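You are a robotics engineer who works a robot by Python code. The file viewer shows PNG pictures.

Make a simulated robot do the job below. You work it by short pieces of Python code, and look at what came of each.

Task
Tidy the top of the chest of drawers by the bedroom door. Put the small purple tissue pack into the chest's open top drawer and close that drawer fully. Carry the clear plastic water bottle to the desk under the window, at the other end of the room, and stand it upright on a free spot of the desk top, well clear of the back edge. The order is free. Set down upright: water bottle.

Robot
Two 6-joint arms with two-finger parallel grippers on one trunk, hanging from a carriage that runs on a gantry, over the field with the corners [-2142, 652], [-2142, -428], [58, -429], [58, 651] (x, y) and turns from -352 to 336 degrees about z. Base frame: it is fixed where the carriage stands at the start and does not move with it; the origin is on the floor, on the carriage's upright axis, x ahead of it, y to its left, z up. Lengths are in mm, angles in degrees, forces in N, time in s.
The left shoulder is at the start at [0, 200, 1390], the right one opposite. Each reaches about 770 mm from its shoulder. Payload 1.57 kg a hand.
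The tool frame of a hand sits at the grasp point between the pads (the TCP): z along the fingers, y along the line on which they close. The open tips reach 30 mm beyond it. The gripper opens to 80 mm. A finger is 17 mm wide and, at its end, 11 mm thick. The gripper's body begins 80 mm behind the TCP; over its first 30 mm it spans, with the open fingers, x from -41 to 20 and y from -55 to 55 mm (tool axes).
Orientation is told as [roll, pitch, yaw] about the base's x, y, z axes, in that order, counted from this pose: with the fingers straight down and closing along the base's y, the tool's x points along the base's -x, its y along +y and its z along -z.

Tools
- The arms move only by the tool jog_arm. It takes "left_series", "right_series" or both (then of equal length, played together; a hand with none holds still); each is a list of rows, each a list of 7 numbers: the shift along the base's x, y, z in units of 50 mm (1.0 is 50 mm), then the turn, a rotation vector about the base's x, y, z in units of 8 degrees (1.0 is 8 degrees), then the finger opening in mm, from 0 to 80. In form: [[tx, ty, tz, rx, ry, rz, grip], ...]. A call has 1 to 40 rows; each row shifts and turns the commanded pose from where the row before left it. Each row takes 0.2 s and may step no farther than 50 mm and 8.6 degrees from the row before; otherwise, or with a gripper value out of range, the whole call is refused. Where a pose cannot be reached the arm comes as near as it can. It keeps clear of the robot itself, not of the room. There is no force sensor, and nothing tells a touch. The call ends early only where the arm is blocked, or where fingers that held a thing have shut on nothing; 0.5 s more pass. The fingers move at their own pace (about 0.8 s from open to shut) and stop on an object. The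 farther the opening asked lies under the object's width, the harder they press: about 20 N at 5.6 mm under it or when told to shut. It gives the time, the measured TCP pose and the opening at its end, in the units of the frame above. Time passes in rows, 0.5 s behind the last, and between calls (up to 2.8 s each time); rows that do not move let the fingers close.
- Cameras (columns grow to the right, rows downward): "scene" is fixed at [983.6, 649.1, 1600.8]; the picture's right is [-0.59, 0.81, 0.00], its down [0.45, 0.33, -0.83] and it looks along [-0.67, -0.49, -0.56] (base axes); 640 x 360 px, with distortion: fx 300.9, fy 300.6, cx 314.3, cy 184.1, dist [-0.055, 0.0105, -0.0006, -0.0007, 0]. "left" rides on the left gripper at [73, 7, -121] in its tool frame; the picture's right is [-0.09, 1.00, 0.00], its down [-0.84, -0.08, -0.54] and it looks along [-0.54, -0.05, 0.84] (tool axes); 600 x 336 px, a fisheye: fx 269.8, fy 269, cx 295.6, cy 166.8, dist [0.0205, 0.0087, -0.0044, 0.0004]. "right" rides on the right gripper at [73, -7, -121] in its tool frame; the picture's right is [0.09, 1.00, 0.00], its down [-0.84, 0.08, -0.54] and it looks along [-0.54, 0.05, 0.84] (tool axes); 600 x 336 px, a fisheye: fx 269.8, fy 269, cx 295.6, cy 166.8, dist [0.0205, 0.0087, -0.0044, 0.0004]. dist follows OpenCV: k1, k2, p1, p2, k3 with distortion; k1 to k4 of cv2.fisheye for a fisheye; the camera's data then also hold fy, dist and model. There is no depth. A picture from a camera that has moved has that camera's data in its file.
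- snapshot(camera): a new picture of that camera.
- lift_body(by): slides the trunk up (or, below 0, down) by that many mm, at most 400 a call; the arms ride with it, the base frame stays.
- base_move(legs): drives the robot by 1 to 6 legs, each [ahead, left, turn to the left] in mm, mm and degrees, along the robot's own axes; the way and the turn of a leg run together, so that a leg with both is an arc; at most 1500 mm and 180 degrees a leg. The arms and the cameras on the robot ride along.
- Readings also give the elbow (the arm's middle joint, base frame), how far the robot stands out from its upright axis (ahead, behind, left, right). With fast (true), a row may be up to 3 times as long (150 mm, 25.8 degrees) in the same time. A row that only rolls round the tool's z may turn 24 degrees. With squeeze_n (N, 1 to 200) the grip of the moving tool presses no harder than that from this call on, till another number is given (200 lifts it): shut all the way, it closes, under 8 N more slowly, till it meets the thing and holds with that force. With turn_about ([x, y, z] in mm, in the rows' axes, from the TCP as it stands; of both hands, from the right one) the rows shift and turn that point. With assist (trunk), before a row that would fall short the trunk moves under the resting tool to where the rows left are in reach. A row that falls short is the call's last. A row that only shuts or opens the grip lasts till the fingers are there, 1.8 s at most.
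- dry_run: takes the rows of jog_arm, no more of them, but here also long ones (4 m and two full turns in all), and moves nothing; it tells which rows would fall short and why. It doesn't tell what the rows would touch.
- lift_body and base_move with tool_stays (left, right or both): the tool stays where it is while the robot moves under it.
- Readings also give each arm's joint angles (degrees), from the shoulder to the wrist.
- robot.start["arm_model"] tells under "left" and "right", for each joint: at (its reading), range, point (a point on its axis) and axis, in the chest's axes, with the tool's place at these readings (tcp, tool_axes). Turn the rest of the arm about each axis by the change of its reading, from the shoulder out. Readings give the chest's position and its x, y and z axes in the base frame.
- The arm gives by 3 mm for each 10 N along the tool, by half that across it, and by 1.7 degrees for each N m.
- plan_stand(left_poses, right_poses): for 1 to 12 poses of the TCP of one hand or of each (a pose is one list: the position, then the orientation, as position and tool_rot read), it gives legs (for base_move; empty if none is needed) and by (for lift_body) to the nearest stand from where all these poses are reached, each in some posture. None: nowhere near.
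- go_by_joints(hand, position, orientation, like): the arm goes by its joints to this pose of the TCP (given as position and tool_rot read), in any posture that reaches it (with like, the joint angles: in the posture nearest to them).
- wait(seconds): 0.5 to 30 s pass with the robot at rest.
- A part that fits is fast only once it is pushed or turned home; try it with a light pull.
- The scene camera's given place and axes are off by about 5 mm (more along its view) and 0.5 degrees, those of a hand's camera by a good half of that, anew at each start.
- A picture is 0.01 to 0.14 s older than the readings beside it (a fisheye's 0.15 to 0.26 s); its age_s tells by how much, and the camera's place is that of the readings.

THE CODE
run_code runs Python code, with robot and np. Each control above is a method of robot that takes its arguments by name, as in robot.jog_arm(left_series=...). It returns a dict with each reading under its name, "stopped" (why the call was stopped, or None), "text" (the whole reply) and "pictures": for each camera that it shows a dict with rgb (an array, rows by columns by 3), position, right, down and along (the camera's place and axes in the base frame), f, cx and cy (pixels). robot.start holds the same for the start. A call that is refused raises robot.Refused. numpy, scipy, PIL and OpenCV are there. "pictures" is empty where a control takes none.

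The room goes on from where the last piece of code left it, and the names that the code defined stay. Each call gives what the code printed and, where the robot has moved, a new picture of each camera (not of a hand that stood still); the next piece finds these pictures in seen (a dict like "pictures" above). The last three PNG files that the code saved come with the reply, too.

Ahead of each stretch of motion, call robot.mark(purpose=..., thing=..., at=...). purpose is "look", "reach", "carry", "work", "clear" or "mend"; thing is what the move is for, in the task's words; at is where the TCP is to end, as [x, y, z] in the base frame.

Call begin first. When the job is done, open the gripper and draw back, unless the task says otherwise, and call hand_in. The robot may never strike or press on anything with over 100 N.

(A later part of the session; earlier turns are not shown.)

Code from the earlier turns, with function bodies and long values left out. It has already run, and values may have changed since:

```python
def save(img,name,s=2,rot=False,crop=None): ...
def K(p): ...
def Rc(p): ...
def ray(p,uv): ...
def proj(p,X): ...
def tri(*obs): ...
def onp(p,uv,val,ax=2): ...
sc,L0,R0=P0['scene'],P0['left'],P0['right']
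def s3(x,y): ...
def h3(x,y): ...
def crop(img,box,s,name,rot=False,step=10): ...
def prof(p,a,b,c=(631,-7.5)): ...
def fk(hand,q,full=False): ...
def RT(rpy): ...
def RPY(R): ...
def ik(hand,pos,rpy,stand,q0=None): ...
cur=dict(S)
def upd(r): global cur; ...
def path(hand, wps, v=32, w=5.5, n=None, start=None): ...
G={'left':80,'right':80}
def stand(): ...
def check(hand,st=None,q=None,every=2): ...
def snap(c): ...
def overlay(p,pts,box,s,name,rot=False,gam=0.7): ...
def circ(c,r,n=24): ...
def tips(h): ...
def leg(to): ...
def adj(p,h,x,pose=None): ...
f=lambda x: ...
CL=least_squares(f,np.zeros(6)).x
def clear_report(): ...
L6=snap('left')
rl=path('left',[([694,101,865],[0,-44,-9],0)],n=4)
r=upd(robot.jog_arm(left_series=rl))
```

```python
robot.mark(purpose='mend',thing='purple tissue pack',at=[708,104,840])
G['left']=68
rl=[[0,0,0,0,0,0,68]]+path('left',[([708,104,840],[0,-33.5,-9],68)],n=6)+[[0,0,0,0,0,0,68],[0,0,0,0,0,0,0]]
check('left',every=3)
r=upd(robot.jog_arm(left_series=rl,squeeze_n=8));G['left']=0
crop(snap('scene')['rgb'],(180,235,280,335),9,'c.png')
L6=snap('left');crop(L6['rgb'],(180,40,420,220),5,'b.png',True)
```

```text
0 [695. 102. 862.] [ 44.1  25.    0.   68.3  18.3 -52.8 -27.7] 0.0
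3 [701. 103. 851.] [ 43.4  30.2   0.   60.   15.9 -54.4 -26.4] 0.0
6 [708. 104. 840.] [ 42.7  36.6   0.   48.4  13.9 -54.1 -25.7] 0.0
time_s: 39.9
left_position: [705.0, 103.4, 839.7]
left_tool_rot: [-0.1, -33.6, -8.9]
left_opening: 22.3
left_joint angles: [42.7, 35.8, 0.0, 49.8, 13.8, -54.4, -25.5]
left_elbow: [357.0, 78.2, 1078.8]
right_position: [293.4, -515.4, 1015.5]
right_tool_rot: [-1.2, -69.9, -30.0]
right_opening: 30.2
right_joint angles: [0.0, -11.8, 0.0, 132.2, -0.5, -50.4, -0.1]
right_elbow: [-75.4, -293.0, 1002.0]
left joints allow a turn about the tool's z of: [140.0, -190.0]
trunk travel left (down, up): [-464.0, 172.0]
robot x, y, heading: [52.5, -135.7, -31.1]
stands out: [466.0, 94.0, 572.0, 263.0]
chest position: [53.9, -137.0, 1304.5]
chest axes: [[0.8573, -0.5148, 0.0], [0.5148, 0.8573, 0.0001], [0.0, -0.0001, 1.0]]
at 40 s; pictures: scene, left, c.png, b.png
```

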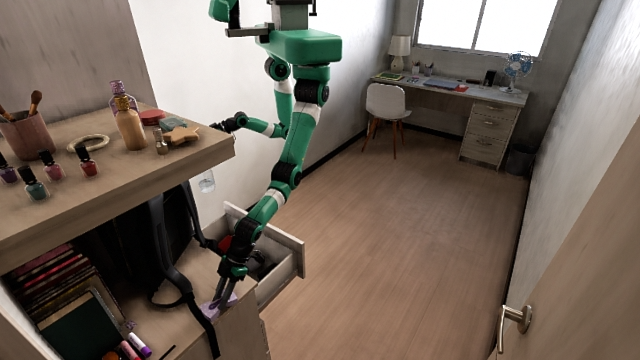

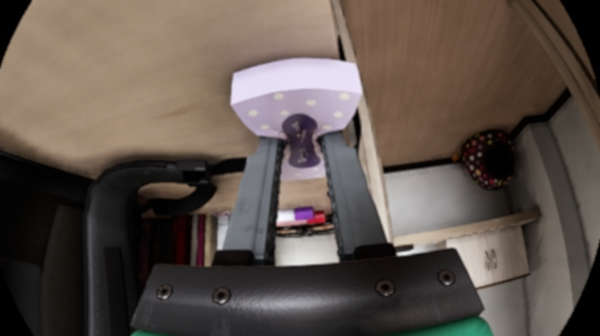

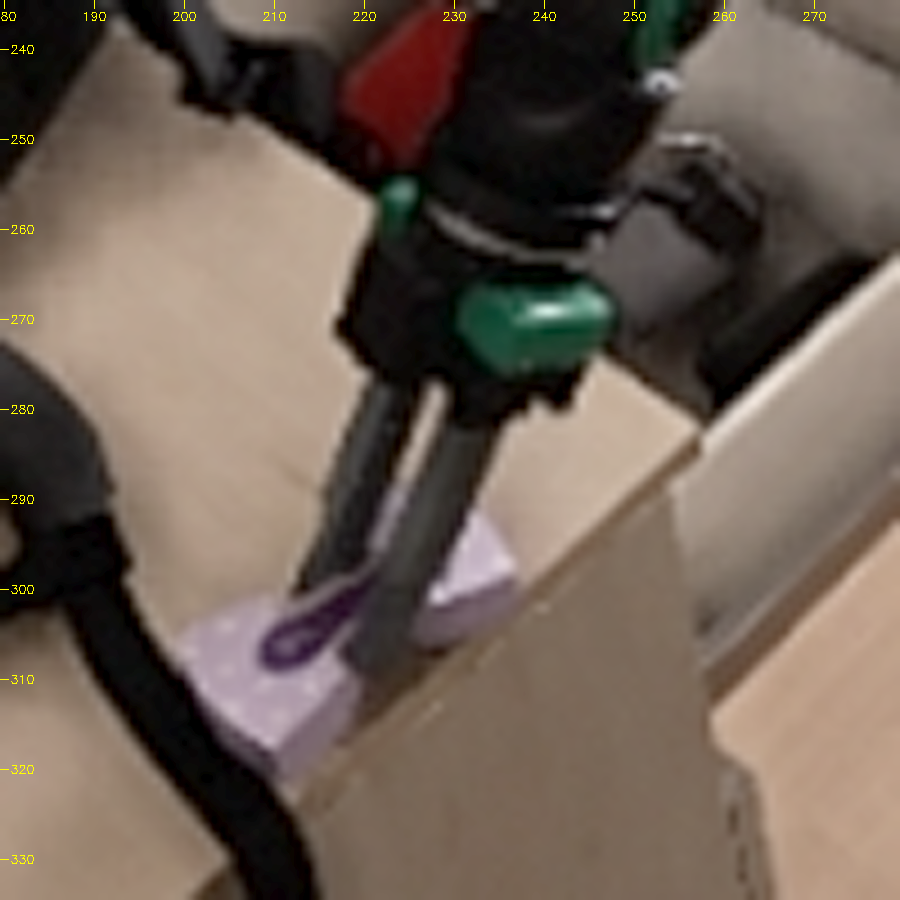

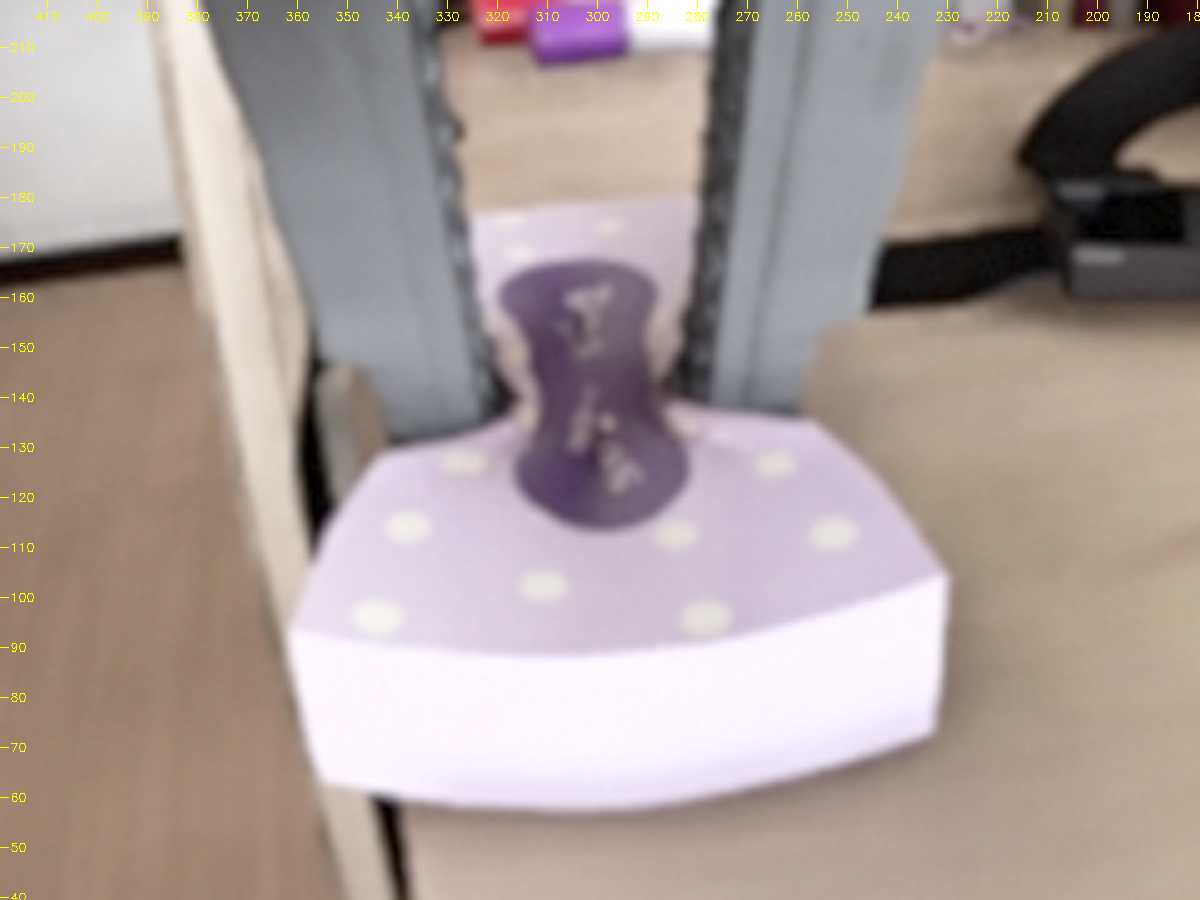

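```python
grasp=(np.array(cur['left_position']),list(cur['left_tool_rot']))
robot.mark(purpose='carry',thing='purple tissue pack',at=[545,-10,660])
rl=path('left',[([690,100,868],[0,-45,-9],0),([650,80,874],[0,-49,-8],0)],n=6)
r=upd(robot.jog_arm(left_series=rl))
crop(snap('scene')['rgb'],(180,225,280,325),9,'c.png')
```

```text
time_s: 41.8
left_position: [650.4, 79.1, 873.5]
left_tool_rot: [0.3, -49.1, -8.1]
left_opening: 16.7
left_joint angles: [42.8, 12.2, 0.0, 87.3, 18.4, -53.6, -24.6]
left_elbow: [250.9, 53.3, 1014.6]
right_position: [293.3, -515.4, 1015.6]
right_tool_rot: [-1.4, -70.1, -29.9]
right_opening: 30.2
right_joint angles: [0.0, -11.8, 0.0, 132.3, -0.5, -50.4, -0.1]
right_elbow: [-75.4, -293.0, 1002.0]
left joints allow a turn about the tool's z of: [140.0, -190.0]
trunk travel left (down, up): [-464.0, 172.0]
robot x, y, heading: [52.5, -135.7, -31.1]
stands out: [434.0, 94.0, 522.0, 263.0]
chest position: [53.8, -137.0, 1304.5]
chest axes: [[0.8573, -0.5148, -0.0001], [0.5148, 0.8573, 0.0], [0.0, -0.0001, 1.0]]
at 42 s; pictures: scene, left, c.png
```

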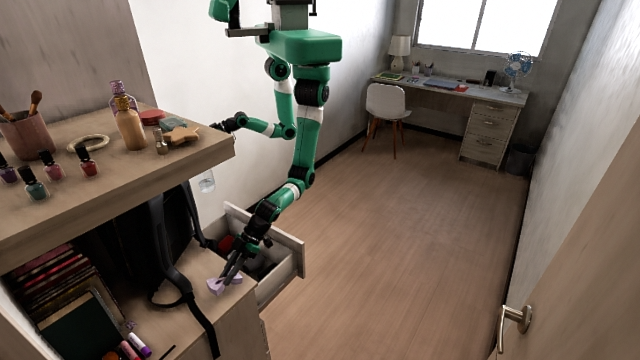

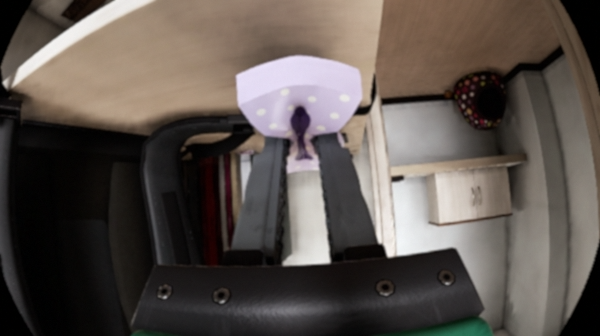

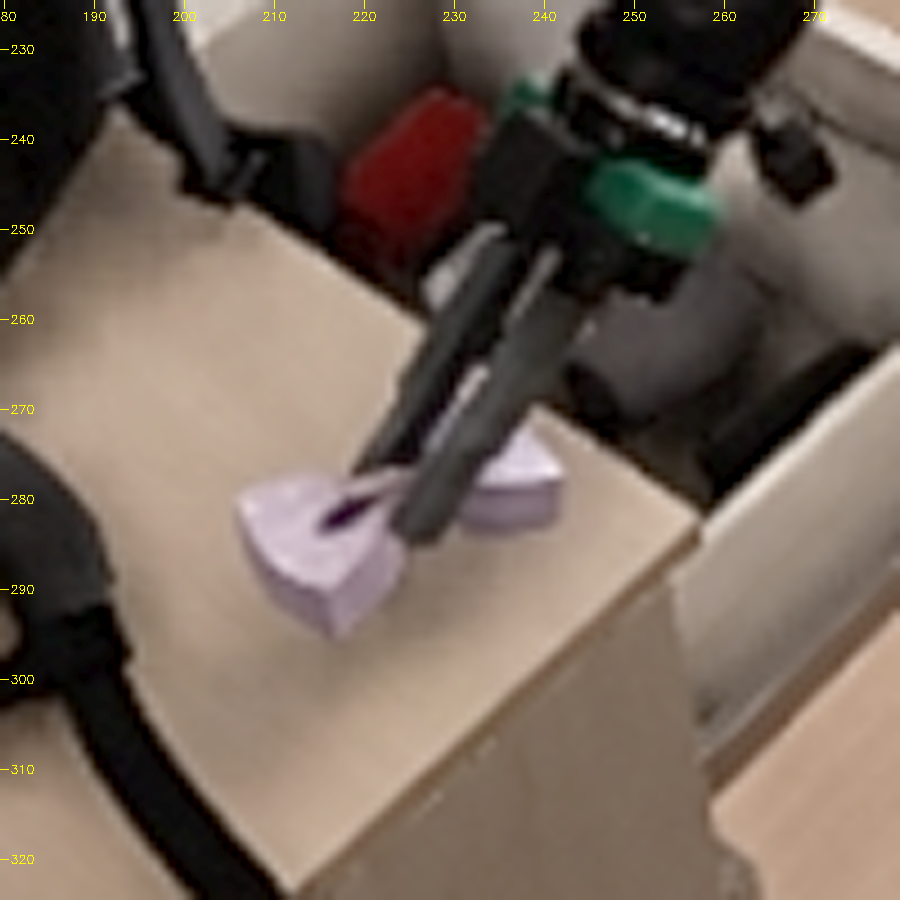

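```python
rl=path('left',[([570,35,872],[0,-53,-6],0),([503,-2,855],[0,-50,-6],0),([502,-8,785],[0,-37,-6],0),([515,-9,760],[0,-33,-6],0)],n=12)
check('left',every=4);clear_report()
r=upd(robot.jog_arm(left_series=rl))
L7=snap('left');S7=snap('scene')
crop(S7['rgb'],(200,195,320,315),8,'c.png');crop(L7['rgb'],(0,0,600,336),3,'b.png',True,20)
```

```text
0 [650.  79. 874.] [ 42.6  12.    0.   87.4  18.1 -53.4 -24.2] 0.0
4 [578.  40. 872.] [ 36.6  -4.6   0.  104.9  12.3 -48.9 -15.3] 0.0
8 [503.  -4. 841.] [ 24.1 -15.9   0.  112.2  -0.9 -50.    1.3] 0.0
12 [515.  -9. 760.] [ 23.6  -4.8   0.   90.5  -1.  -52.7   1.9] 0.0
[650.  79. 874.] pack x 614.0 729.0 z 827.0 879.0 cam [510. 889. 485. 896.]
[642.  75. 873.] pack x 606.0 721.0 z 827.0 880.0 cam [502. 888. 476. 895.]
[626.  66. 873.] pack x 590.0 705.0 z 827.0 880.0 cam [485. 886. 460. 893.]
[602.  53. 873.] pack x 567.0 681.0 z 826.0 881.0 cam [461. 882. 435. 889.]
[578.  40. 872.] pack x 544.0 657.0 z 825.0 882.0 cam [436. 879. 411. 885.]
[552.  25. 871.] pack x 518.0 631.0 z 823.0 880.0 cam [410. 878. 384. 884.]
[522.  10. 865.] pack x 487.0 601.0 z 818.0 873.0 cam [380. 875. 355. 881.]
[504.  -1. 857.] pack x 469.0 582.0 z 810.0 864.0 cam [362. 869. 337. 876.]
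[503.  -4. 841.] pack x 466.0 580.0 z 797.0 843.0 cam [362. 863. 337. 872.]
[502.  -7. 813.] pack x 464.0 577.0 z 771.0 809.0 cam [364. 847. 340. 857.]
[502.  -8. 784.] pack x 462.0 575.0 z 745.0 775.0 cam [367. 829. 344. 842.]
[509.  -9. 768.] pack x 469.0 581.0 z 730.0 756.0 cam [377. 819. 354. 833.]
[515.  -9. 760.] pack x 474.0 586.0 z 722.0 747.0 cam [383. 814. 361. 828.]
time_s: 44.9
left_position: [515.8, -7.9, 758.1]
left_tool_rot: [0.0, -32.7, -6.3]
left_opening: 12.1
left_joint angles: [24.0, -4.5, 0.0, 89.9, -0.5, -52.5, 1.0]
left_elbow: [166.6, 32.3, 998.1]
right_position: [293.2, -515.3, 1015.5]
right_tool_rot: [-1.4, -70.1, -29.9]
right_opening: 30.2
right_joint angles: [0.0, -11.8, 0.0, 132.2, -0.5, -50.4, -0.1]
right_elbow: [-75.4, -293.0, 1002.0]
left joints allow a turn about the tool's z of: [170.0, -170.0]
trunk travel left (down, up): [-464.0, 172.0]
robot x, y, heading: [52.5, -135.7, -31.1]
stands out: [433.0, 94.0, 375.0, 263.0]
chest position: [53.8, -137.0, 1304.5]
chest axes: [[0.8573, -0.5148, -0.0001], [0.5148, 0.8573, 0.0], [0.0001, -0.0001, 1.0]]
at 45 s; pictures: scene, left, c.png, b.png
```

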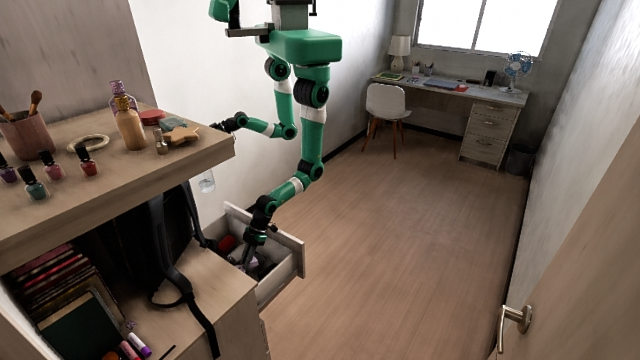

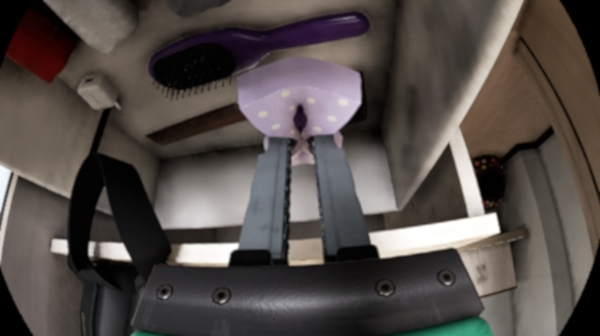

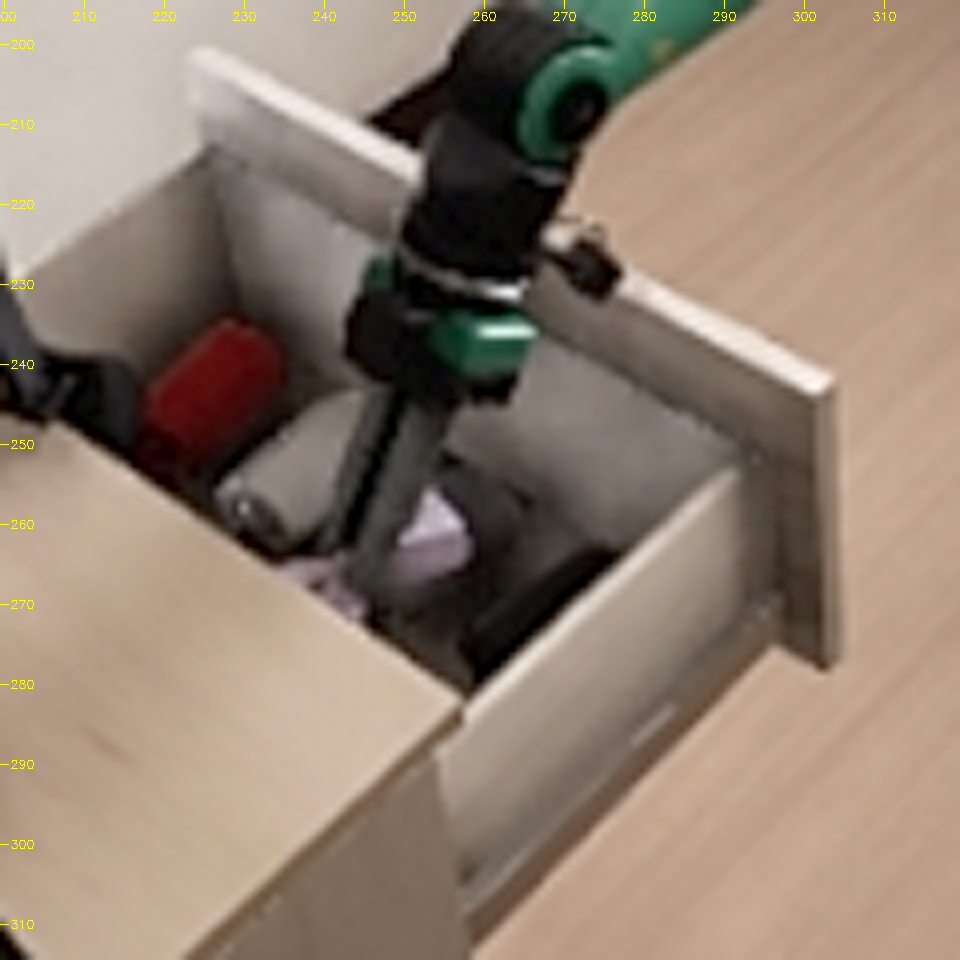

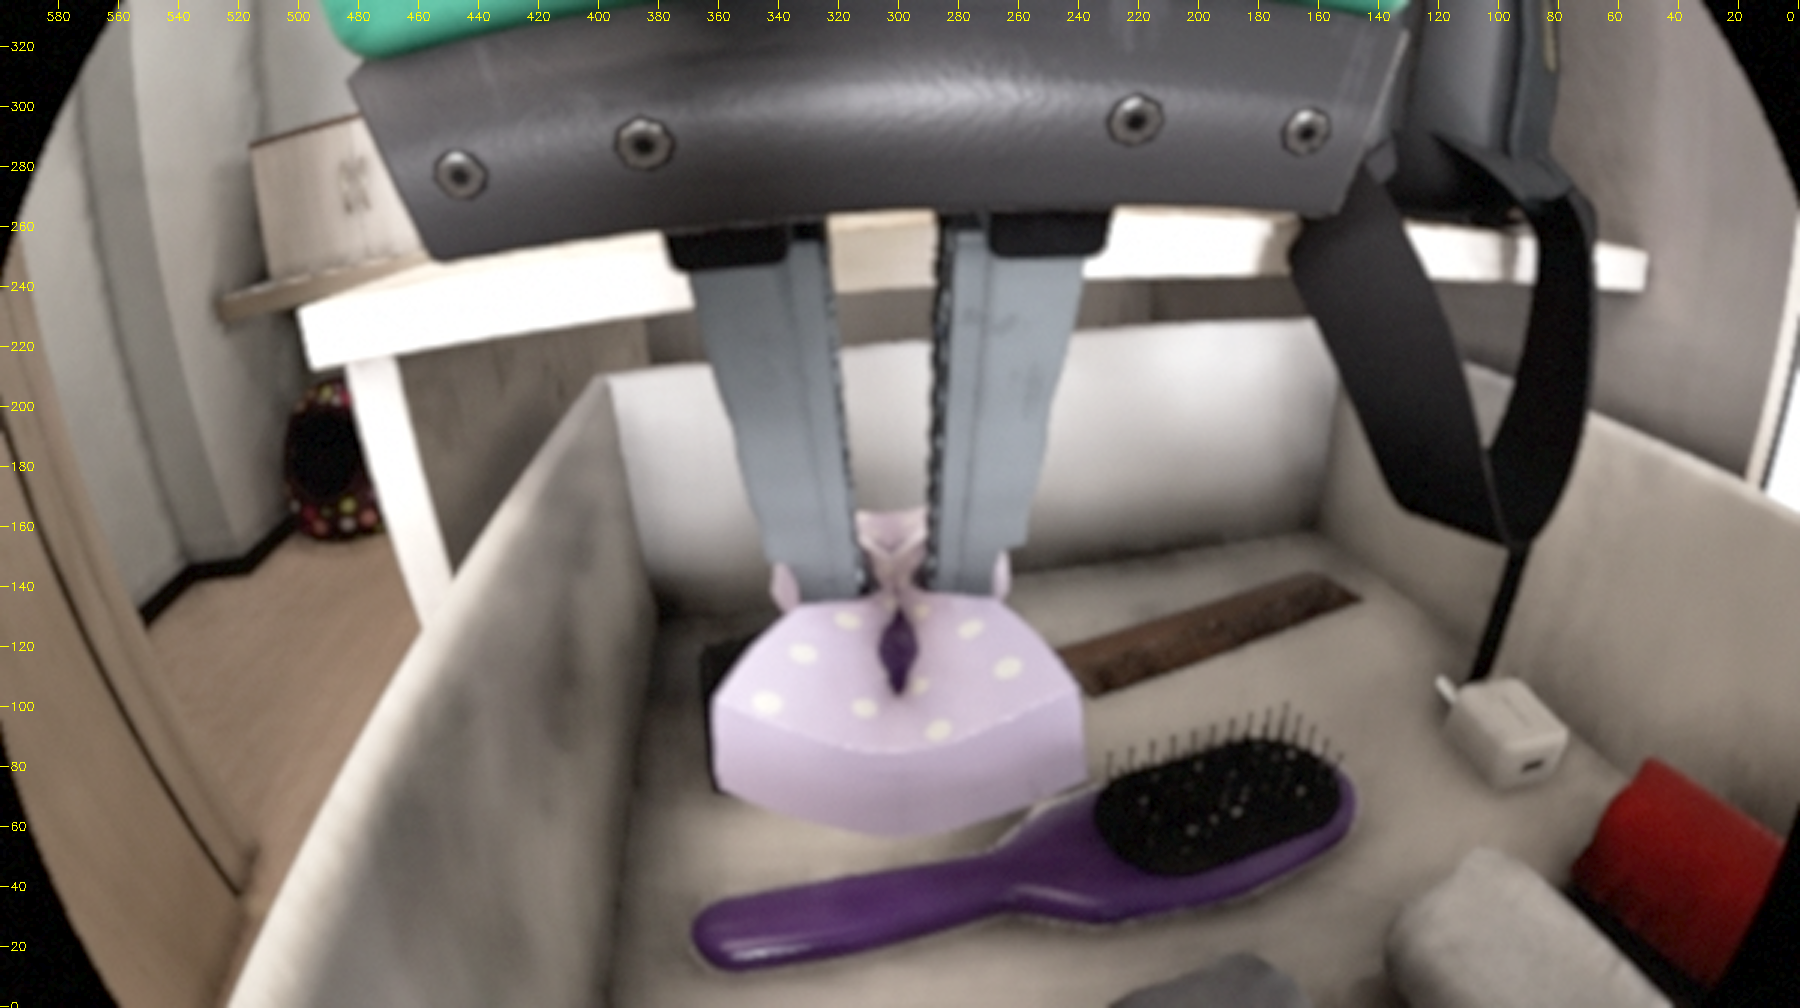

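```python
A7=adj(L7,'left',CL)
def crop2(img,box,s,name,rot=False,step=10,gain=1.8):
    crop((255*np.clip(img/255.*gain,0,1)**0.8).astype(np.uint8),box,s,name,rot,step)
crop2(L7['rgb'],(40,70,200,336),5,'a.png',True)
crop2(S7['rgb'],(180,215,230,265),18,'b.png',False,5,2.2)
crop2(L0['rgb'],(0,0,100,80),10,'c.png',True)
print('chest corner',tri((A7,(499,232)),(S7,(257.3,282.5))),tri((L7,(499,232)),(S7,(257.3,282.5))))
print('edge',[onp(A7,uv,590,0) for uv in[(499,232),(495,212.5),(300,263),(300,239),(51,251),(51,239)]])
print('white sock end top',tri((A7,(106,52)),(S7,(228.5,254))),'red',tri((A7,(49,82)),(S7,(217.5,245))))
for z in (620,630):
  print(z)
  for n,uv in[('brush handle end',(368,25)),('handle far',(350,37)),('handle near',(350,12)),('neck far',(270,50)),('neck near',(265,35)),('head far',(245,68)),('head end',(148,68)),('wallet near L',(361,72)),('wallet far L',(366,120)),('comb',(236,103)),('comb end',(145,136)),('back L',(380,130)),('back R',(160,159)),('floor L',(396,10)),('charger',(97,85)),('grey sock end',(185,17))]: print('  ',n,onp(A7,uv,z))
for x in (560,580): print([onp(A7,uv,x,0) for uv in[(168,250),(140,278),(133,168),(95,152),(68,250),(85,270),(108,108)]])
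```

```text
chest corner (array([587.6, 130.5, 801.1]), [2.9, 2.9]) (array([588.6, 136.1, 805.4]), [0.1, 0.1])
edge [array([590. , 128.7, 801.8]), array([590. , 129.1, 786.1]), array([590. , -25.4, 803. ]), array([590. , -24.5, 785.3]), array([ 590. , -335.6,  800.1]), array([ 590. , -340.2,  784.8])]
white sock end top (array([ 482.5, -159.5,  655.2]), [2.5, 2.5]) red (array([ 478.1, -236.6,  660.5]), [0.8, 0.8])
620
   brush handle end [545.   53.5 620. ]
   handle far [556.8  36.9 620. ]
   handle near [529.  38. 620.]
   neck far [557.3 -37.5 620. ]
   neck near [538.8 -37.2 620. ]
   head far [573.6 -67.6 620. ]
   head end [ 538.9 -162.9  620. ]
   wallet near L [606.   47.1 620. ]
   wallet far L [700.3  55.4 620. ]
   comb [624.7 -96.8 620. ]
   comb end [ 651.6 -253.8  620. ]
   back L [731.1  77.4 620. ]
   back R [ 723.4 -278.2  620. ]
   floor L [530.9  78.2 620. ]
   charger [ 534.9 -239.   620. ]
   grey sock end [498.5 -96.  620. ]
630
   brush handle end [537.4  51.2 630. ]
   handle far [548.5  35.4 630. ]
   handle near [522.1  36.5 630. ]
   neck far [549.  -35.2 630. ]
   neck near [531.5 -35.  630. ]
   head far [564.5 -63.8 630. ]
   head end [ 531.6 -154.2  630. ]
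   wallet near L [595.2  45.  630. ]
   wallet far L [684.8  53.  630. ]
   comb [613.  -91.5 630. ]
   comb end [ 638.5 -240.6  630. ]
   back L [714.   73.8 630. ]
   back R [ 706.7 -263.7  630. ]
   floor L [524.   74.6 630. ]
   charger [ 527.8 -226.5  630. ]
   grey sock end [493.2 -90.8 630. ]
[array([ 560. , -117.1,  794.5]), array([ 560. , -143.4,  816.9]), array([ 560. , -167.4,  722.2]), array([ 560. , -234. ,  694.9]), array([ 560. , -247.9,  799.5]), array([ 560. , -214.8,  816.2]), array([ 560. , -235.9,  636.8])]
[array([ 580. , -132.2,  791.8]), array([ 580. , -161.6,  816.9]), array([ 580. , -188.5,  710.8]), array([ 580. , -263.2,  680.1]), array([ 580. , -278.8,  797.4]), array([ 580. , -241.7,  816.1]), array([ 580. , -265.4,  615.1])]
at 45 s; pictures: a.png, b.png, c.png
```

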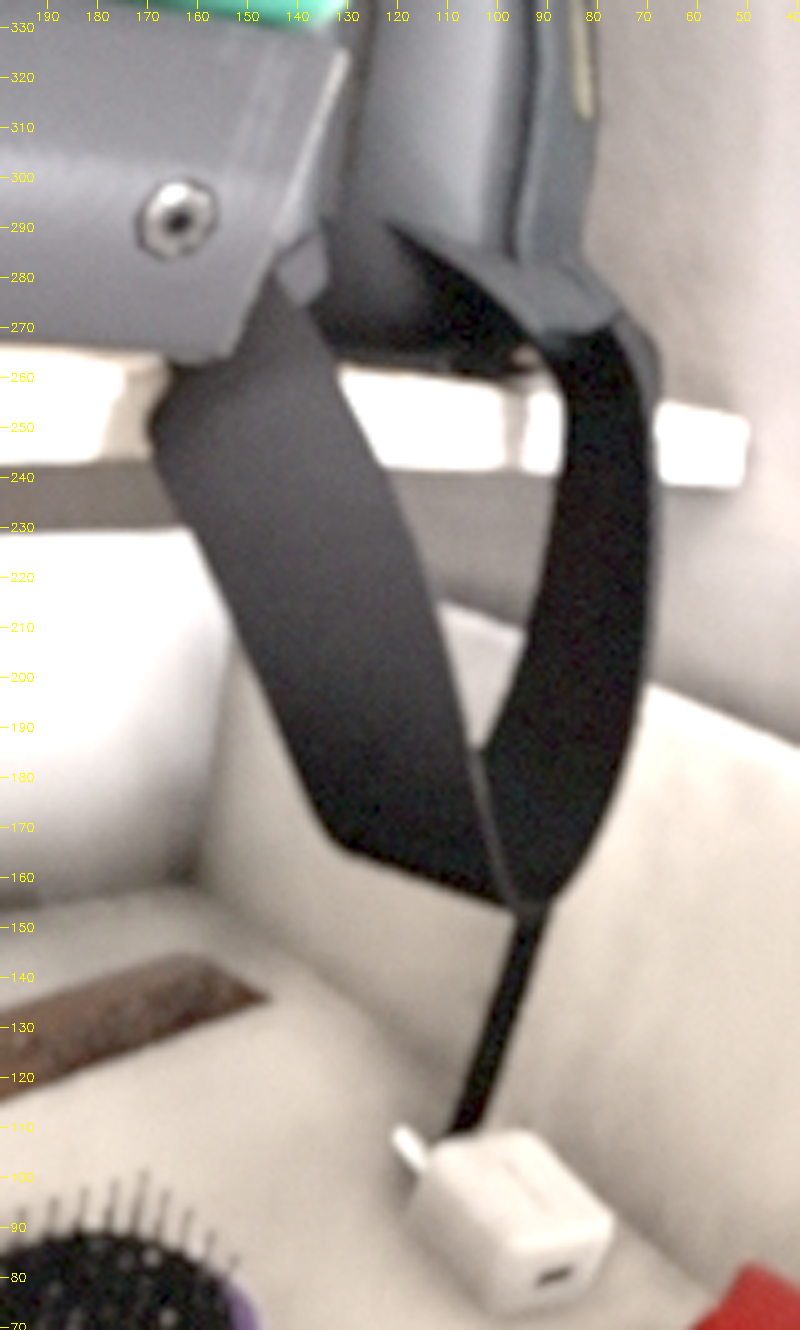

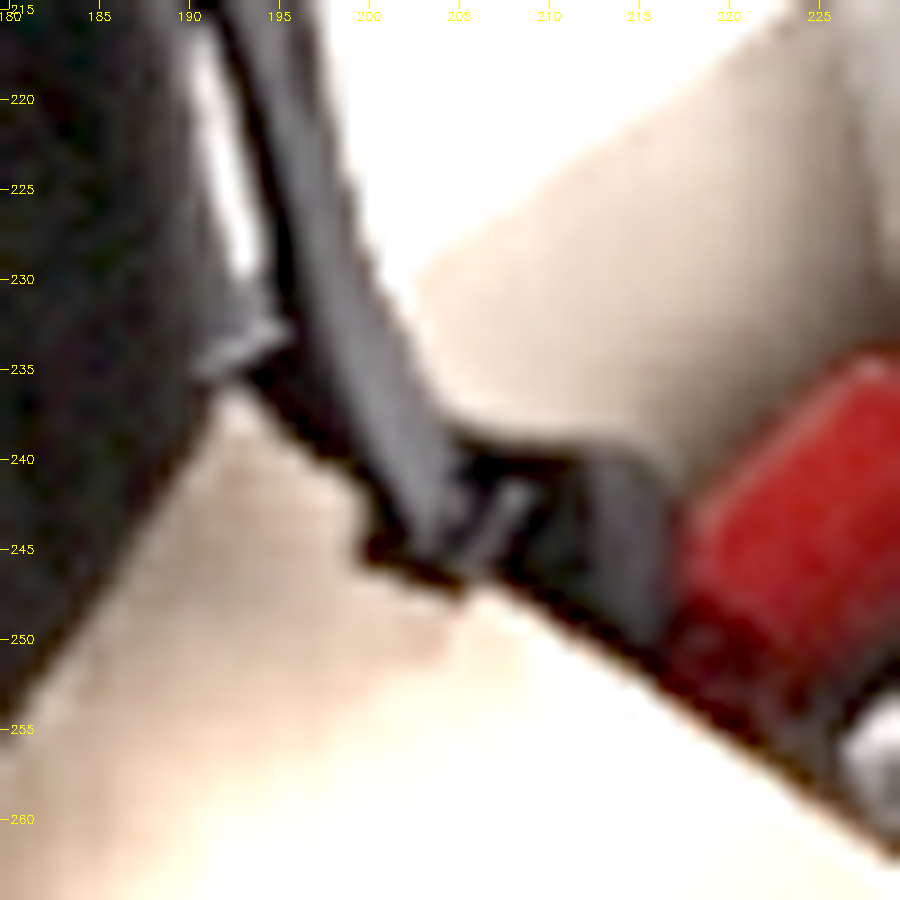

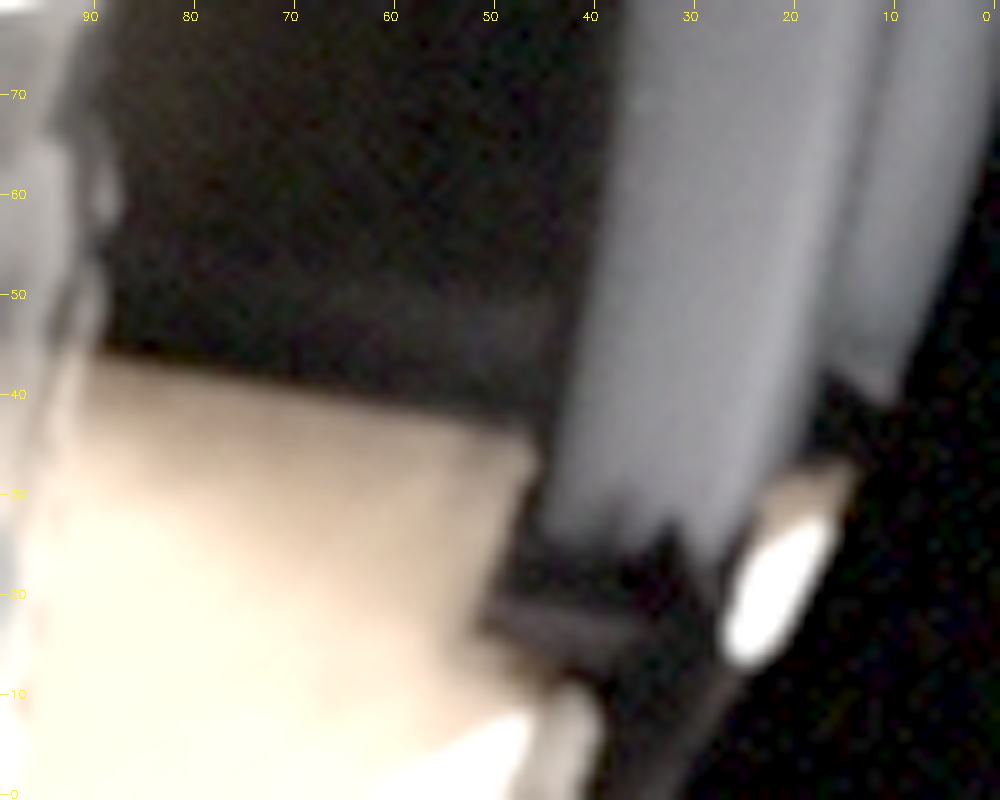

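```python
for z in (735,745,755):
    print(z,'scene',onp(S7,(275,267.5),z),'hand',onp(A7,(460,125),z),onp(A7,(500,45),z),'backL',onp(A7,(397,210),z),'backR',onp(A7,(150,229),z),'right wall',onp(A7,(40,182),z),onp(S7,(213,221),z))
for z in (605,612,620): print(z,onp(A7,(380,130),z),onp(A7,(160,159),z),onp(A7,(396,10),z))
crop2(L7['rgb'],(130,0,430,160),4,'a.png',True,gain=1.3)
rl=path('left',[([545,0,735],[0,-33,-6],0),([557,4,700],[0,-33,-6],0),([558,4,672],[0,-33,-6],0)],n=7)
check('left',every=2);clear_report()
```

```text
735 scene [466.7  95.4 735. ] hand [539.2  91.7 735. ] [470.2  89.7 735. ] backL [748.1  82.4 735. ] backR [ 745.  -297.7  735. ] right wall [ 531.9 -288.4  735. ] [ 433.9 -300.8  735. ]
745 scene [472.7 101.8 745. ] hand [521.5  81.5 745. ] [461.   79.7 745. ] backL [704.9  73.3 745. ] backR [ 702.2 -260.5  745. ] right wall [ 515.1 -252.3  745. ] [ 440.3 -289.8  745. ]
755 scene [478.7 108.2 755. ] hand [503.9  71.2 755. ] [451.7  69.7 755. ] backL [661.8  64.2 755. ] backR [ 659.5 -223.2  755. ] right wall [ 498.4 -216.2  755. ] [ 446.6 -278.8  755. ]
605 [756.7  82.7 605. ] [ 748.4 -299.9  605. ] [541.3  83.5 605. ]
612 [744.7  80.2 612. ] [ 736.7 -289.8  612. ] [536.5  81.  612. ]
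620 [731.1  77.4 620. ] [ 723.4 -278.2  620. ] [530.9  78.2 620. ]
0 [516.  -8. 758.] [ 24.   -4.5   0.   89.8  -0.5 -52.6   1. ] 0.0
2 [534.  -3. 747.] [ 25.5  -0.6   0.   82.7   0.4 -49.3  -0.7] 0.0
4 [555.   3. 713.] [ 27.1   6.    0.   66.    1.8 -39.   -3.1] 0.0
6 [558.   4. 679.] [ 27.3  11.8   0.   48.    2.7 -26.8  -4.3] 0.0
7 [558.   4. 672.] [ 27.3  13.5   0.   43.2   3.  -23.8  -4.7] 0.0
[516.  -8. 758.] pack x 475.0 586.0 z 720.0 746.0 cam [385. 813. 363. 827.]
[522.  -6. 755.] pack x 481.0 593.0 z 717.0 742.0 cam [391. 810. 369. 824.]
[534.  -3. 747.] pack x 493.0 605.0 z 709.0 734.0 cam [403. 802. 381. 816.]
[546.   0. 732.] pack x 506.0 617.0 z 695.0 720.0 cam [415. 787. 393. 801.]
[555.   3. 713.] pack x 514.0 625.0 z 675.0 701.0 cam [423. 768. 401. 782.]
[557.   4. 693.] pack x 516.0 628.0 z 655.0 680.0 cam [426. 747. 404. 761.]
[558.   4. 679.] pack x 517.0 629.0 z 641.0 666.0 cam [426. 733. 404. 747.]
[558.   4. 672.] pack x 517.0 629.0 z 634.0 659.0 cam [426. 726. 404. 740.]
at 45 s; pictures: a.png
```

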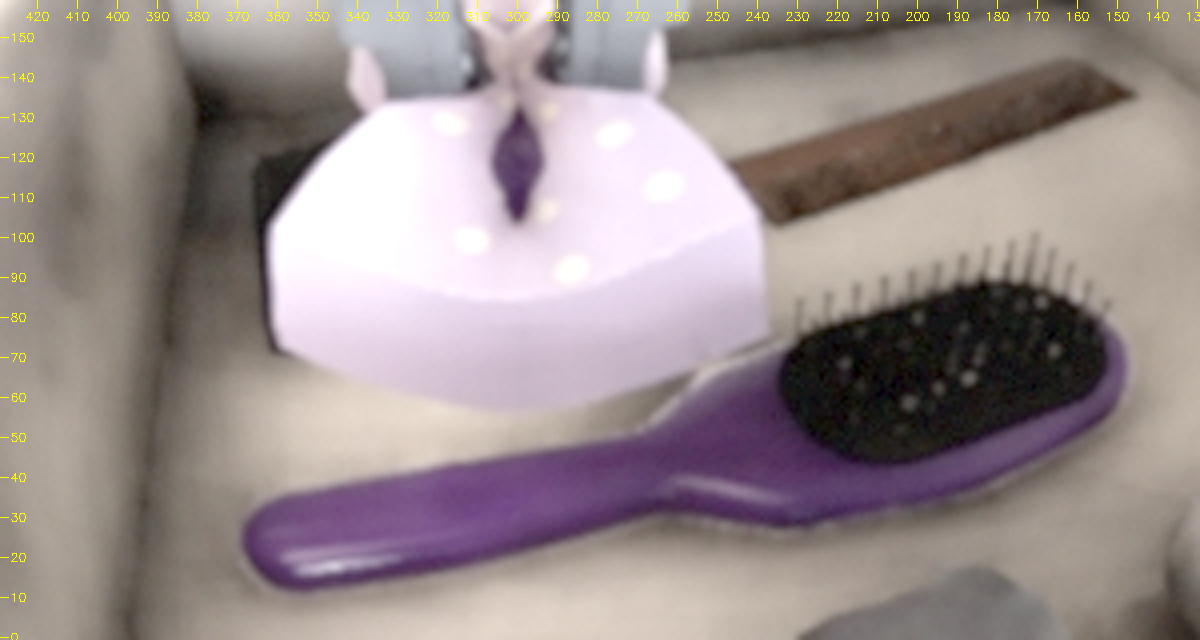

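```python
rl=path('left',[([545,0,735],[0,-33,-6],0),([558,4,700],[0,-33,-6],0),([560,4,667],[0,-33,-6],0)],n=8)
r=upd(robot.jog_arm(left_series=rl))
L8=snap('left');S8=snap('scene');A8=adj(L8,'left',CL)
crop(S8['rgb'],(200,195,320,315),8,'c.png');crop(L8['rgb'],(0,0,600,336),3,'b.png',True,20)
```

```text
time_s: 48.1
left_position: [559.6, 4.0, 666.1]
left_tool_rot: [-0.4, -33.2, -5.5]
left_opening: 11.4
left_joint angles: [27.5, 15.2, 0.0, 38.5, 4.4, -20.6, -5.9]
left_elbow: [268.0, 27.7, 1021.1]
right_position: [293.3, -515.4, 1015.5]
right_tool_rot: [-1.3, -70.0, -30.1]
right_opening: 30.2
right_joint angles: [0.0, -11.8, 0.0, 132.2, -0.5, -50.4, -0.1]
right_elbow: [-75.4, -293.0, 1002.0]
left joints allow a turn about the tool's z of: [170.0, -180.0]
trunk travel left (down, up): [-464.0, 172.0]
robot x, y, heading: [52.5, -135.7, -31.1]
stands out: [433.0, 94.0, 407.0, 263.0]
chest position: [53.8, -137.0, 1304.5]
chest axes: [[0.8573, -0.5148, -0.0001], [0.5148, 0.8573, 0.0], [0.0001, -0.0001, 1.0]]
at 49 s; pictures: scene, left, c.png, b.png
```

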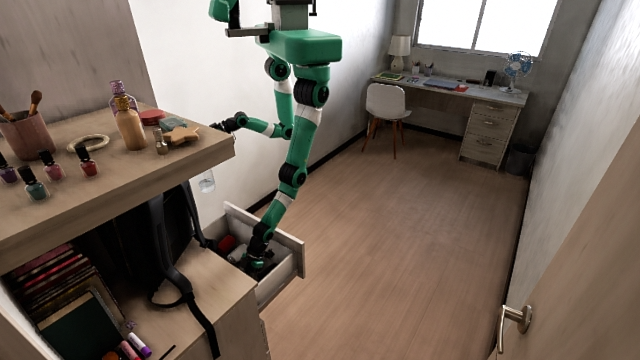

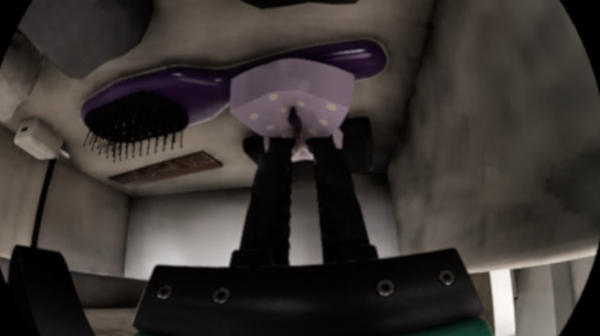

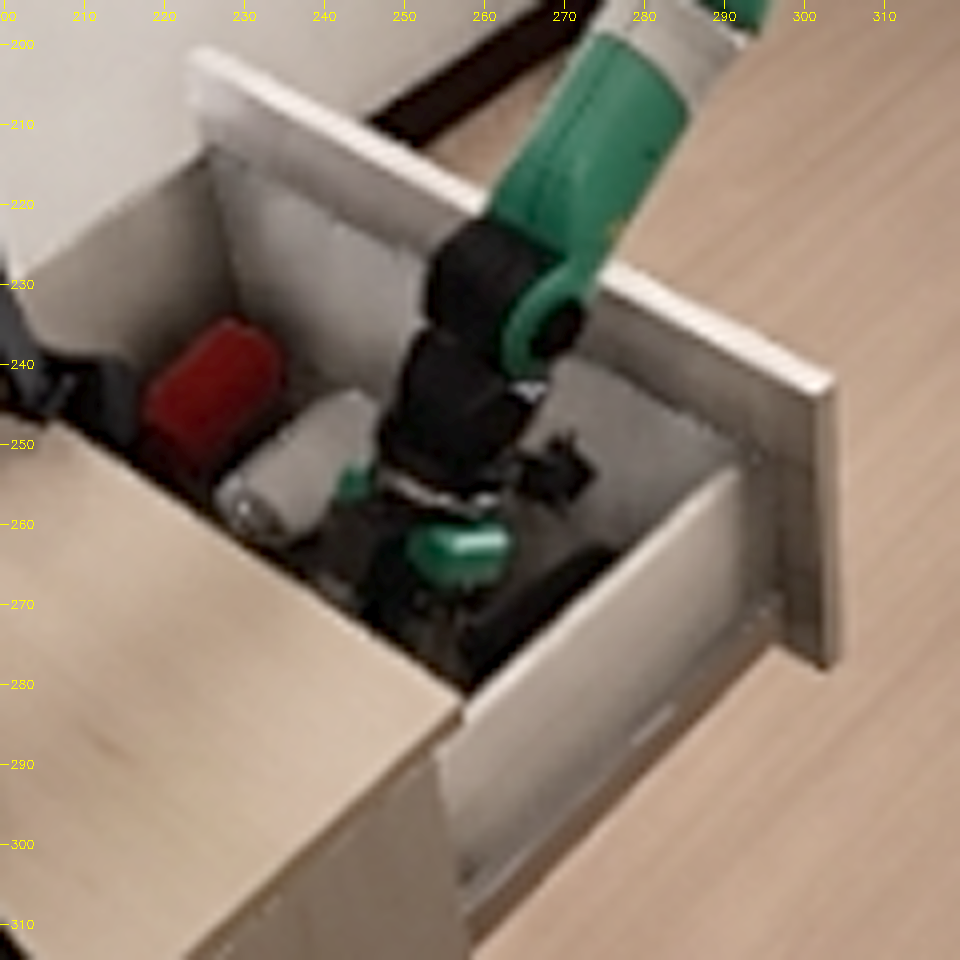

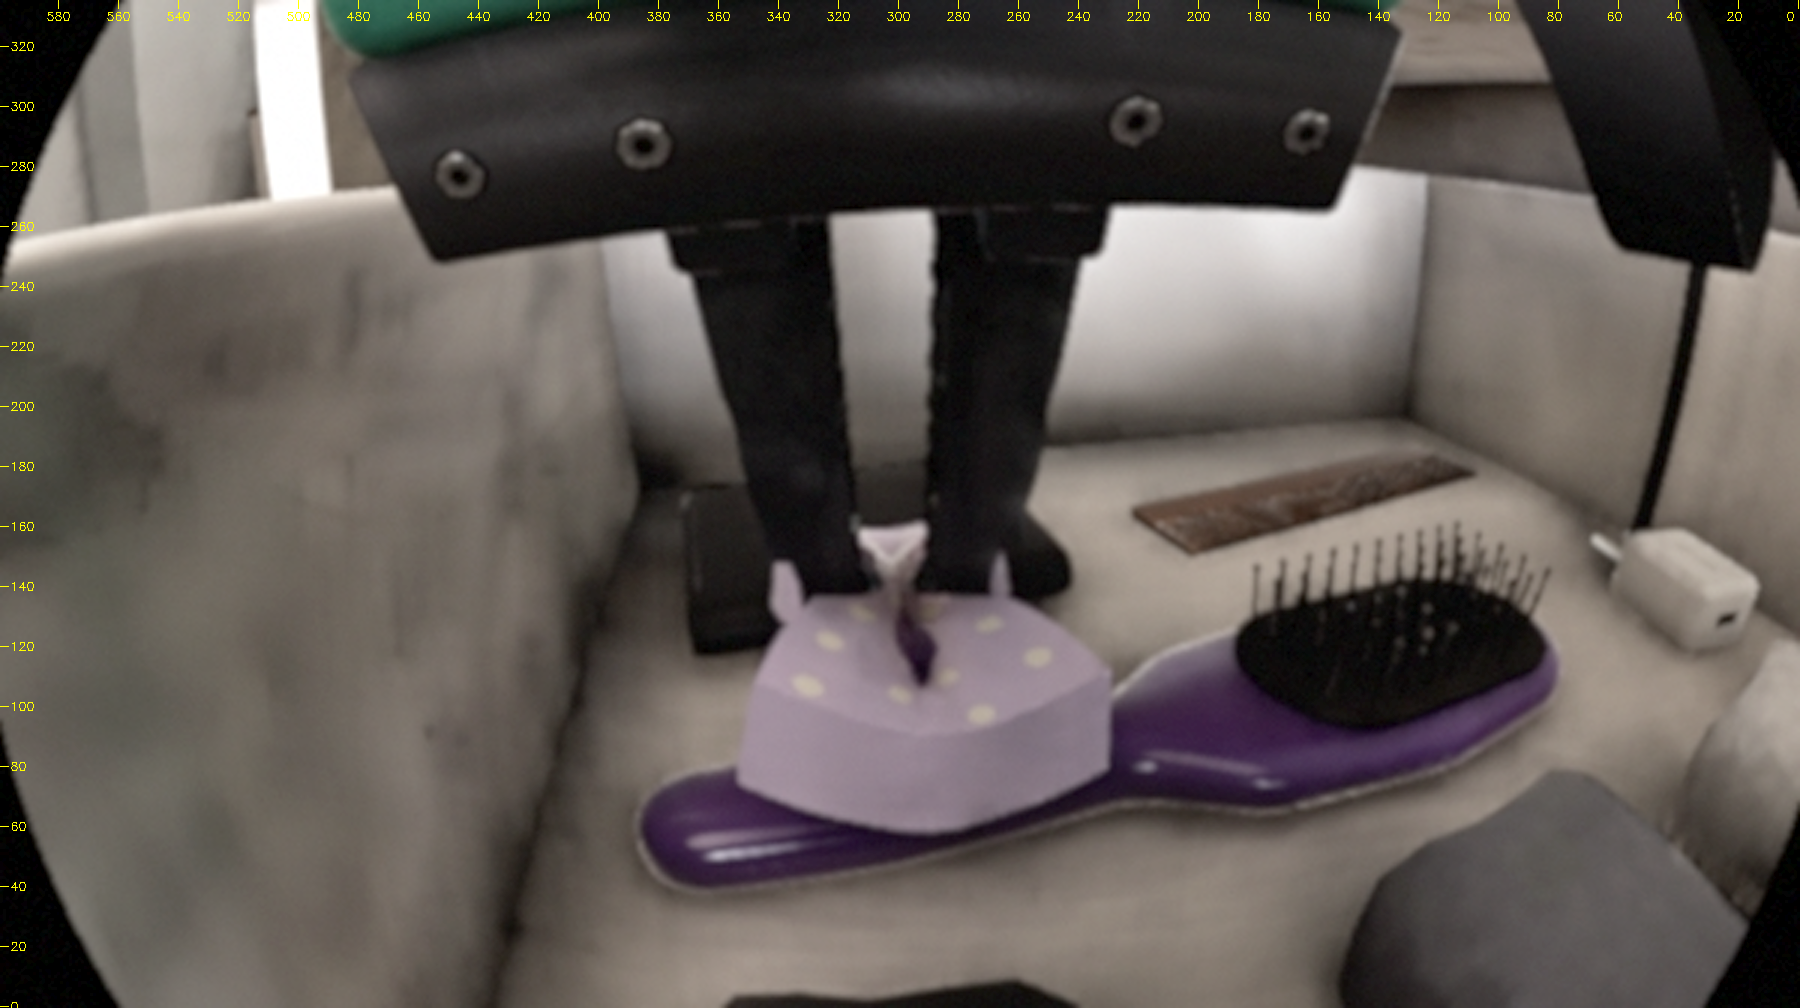

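```python
for n,a,b in[('comb corner',(236,103),(201,151)),('comb end',(145,136),(107.5,178)),('handle end',(368.5,24),(386,57)),('wallet near L',(361,72),(368,118)),('wallet far L',(366,120),(372,172)),('usb',(89,80),(24,129)),('prong',(119,109),(68,155)),('strap low inner',(132,167),(60,254)),('strap low outer',(95,153),(15,246)),('tail',(106,110),(52,159))]:
    print(n,tri((A7,a),(A8,b)))
print('pack near bottom',onp(A8,(290,58),521,0))
pts=[tri((A7,(132,167)),(A8,(60,254)))[0],tri((A7,(95,153)),(A8,(15,246)))[0]]
print(proj(S8,pts))
print('buckle',tri((A7,(139,281)),(S7,(208.7,242))),'corner',tri((A7,(80,277)),(S7,(194,233))))
crop2(L8['rgb'],(0,120,160,336),5,'a.png',True,gain=3)
```

```text
comb corner (array([ 643.9, -105.7,  603.3]), [0.2, 0.2])
comb end (array([ 679.9, -281.5,  599.2]), [0.9, 0.9])
handle end (array([549.2,  56.5, 612.5]), [0.9, 0.9])
wallet near L (array([619.2,  50.1, 607.7]), [0.6, 0.6])
wallet far L (array([692.6,  55.4, 624.9]), [1.2, 1.2])
usb (array([ 530.8, -254.5,  610.6]), [0.8, 0.8])
prong (array([ 597.5, -263.4,  605.9]), [0.4, 0.4])
strap low inner (array([ 560.2, -172.3,  718.7]), [2.5, 2.5])
strap low outer (array([ 526.6, -186.2,  719.7]), [0.8, 0.8])
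tail (array([ 580.8, -268.4,  617.6]), [0.7, 0.7])
pack near bottom [521.    6.3 633.9]
[[208.89138335 253.65364091]
 [213.41011493 247.00048787]]
buckle (array([ 563.2, -140.5,  813.9]), [7.4, 7.4]) corner (array([ 566.8, -221.9,  817.6]), [8.1, 8.1])
at 49 s; pictures: a.png
```

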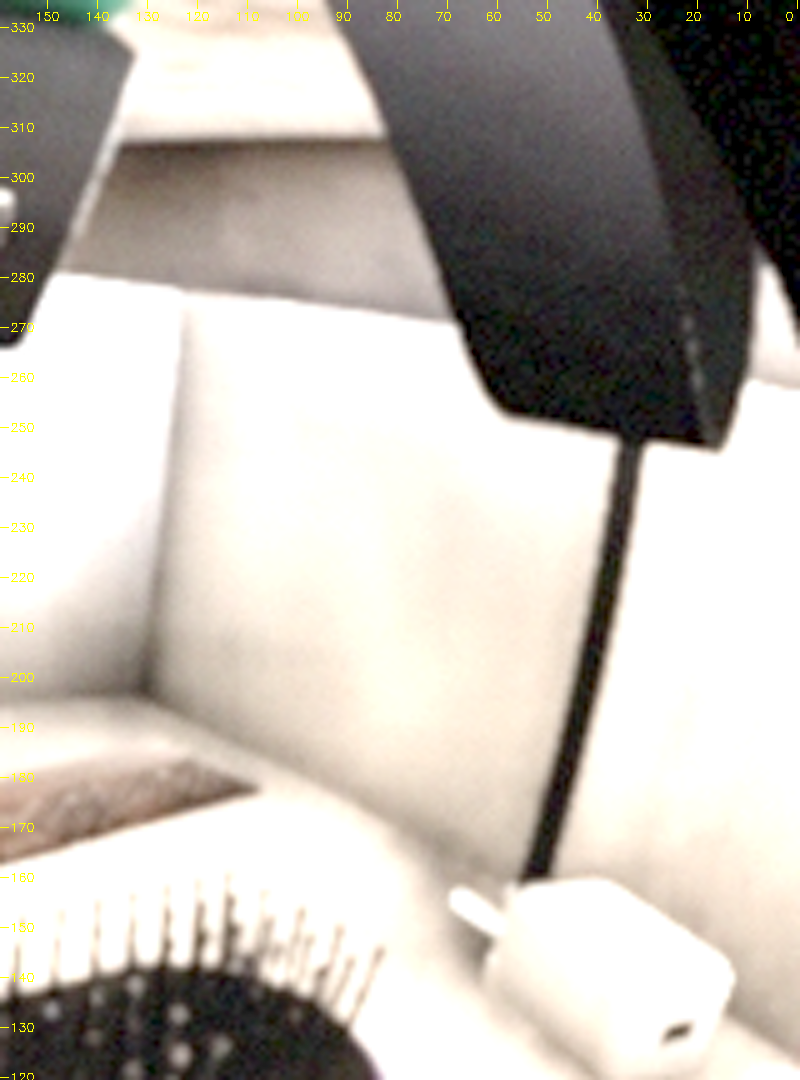

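```python
r=robot.jog_arm(left_series=[[3/50,0,-6/50,0,0,0,0],[0,0,0,0,0,0,66]],squeeze_n=20);cur.update(r);G['left']=66
print(r['left_position'],r['left_opening'],r['stopped'])
L9=r['pictures']['left'];crop(L9['rgb'],(100,0,500,260),3,'a.png',True,20)
robot.mark(purpose='clear',thing='purple tissue pack',at=[500,-5,795])
rl=path('left',[([558,4,700],[0,-33,-6],66),([543,1,740],[0,-33,-6],66),([500,-5,795],[0,-38,-6.5],50)],n=8)
check('left',every=4)
r=upd(robot.jog_arm(left_series=rl));G['left']=50
L10=snap('left');S10=snap('scene');A10=adj(L10,'left',CL)
crop(L10['rgb'],(0,0,600,336),3,'b.png',True,20)
```

```text
[563.1, 3.2, 660.9] 66.4 None
Traceback (most recent call last):
  File "code29", line 4, in <module>
    L9=r['pictures']['left'];crop(L9['rgb'],(100,0,500,260),3,'a.png',True,20)
       ~~~~~~~~~~~~~^^^^^^^^
KeyError: 'left'
at 50 s; pictures: scene, left
```

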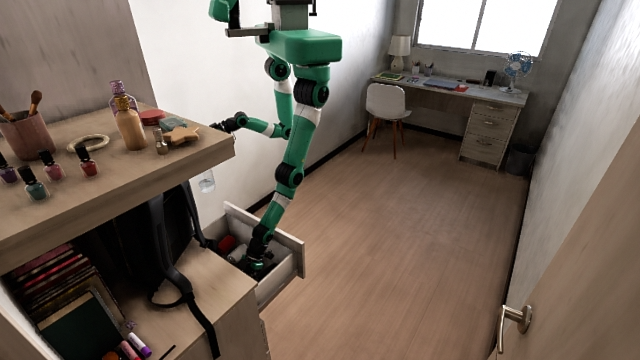

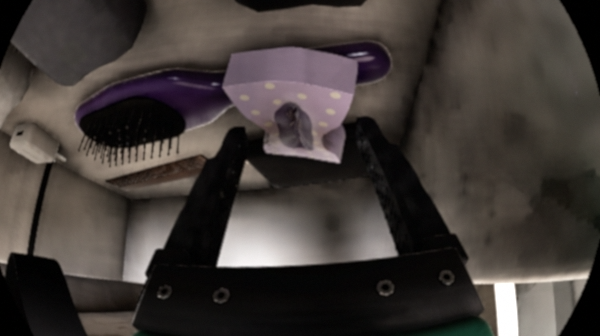

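```python
robot.mark(purpose='clear',thing='purple tissue pack',at=[500,-5,795])
rl=path('left',[([558,4,700],[0,-33,-6],66),([543,1,740],[0,-33,-6],66),([500,-5,795],[0,-38,-6.5],50)],n=8)
check('left',every=4)
r=upd(robot.jog_arm(left_series=rl));G['left']=50
L10=snap('left');S10=snap('scene');A10=adj(L10,'left',CL)
crop(L10['rgb'],(0,0,600,336),3,'b.png',True,20)
crop(snap('right')['rgb'],(200,60,400,230),4,'c.png',True,20)
```

```text
0 [563.   3. 661.] [ 27.4  19.1   0.   29.5   5.1 -15.5  -6.4] 0.0
4 [546.   2. 735.] [ 26.6   2.3   0.   76.2   1.2 -45.5  -2.1] 0.0
8 [500.  -5. 795.] [ 24.3 -11.5   0.  102.6  -0.2 -53.1   0.3] 0.0
time_s: 51.7
left_position: [499.0, -5.8, 796.6]
left_tool_rot: [0.1, -37.7, -6.8]
left_opening: 51.3
left_joint angles: [24.0, -11.5, 0.0, 103.2, -0.5, -54.0, 0.5]
left_elbow: [128.2, 35.3, 1002.0]
right_position: [293.2, -515.4, 1015.5]
right_tool_rot: [-1.4, -70.0, -29.8]
right_opening: 30.2
right_joint angles: [0.0, -11.8, 0.0, 132.2, -0.5, -50.4, -0.1]
right_elbow: [-75.4, -293.0, 1002.0]
left joints allow a turn about the tool's z of: [170.0, -170.0]
trunk travel left (down, up): [-464.0, 172.0]
robot x, y, heading: [52.5, -135.7, -31.1]
stands out: [433.0, 94.0, 386.0, 263.0]
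chest position: [53.8, -137.0, 1304.5]
chest axes: [[0.8573, -0.5148, -0.0002], [0.5148, 0.8573, 0.0], [0.0001, -0.0001, 1.0]]
at 52 s; pictures: scene, left, b.png, c.png
```

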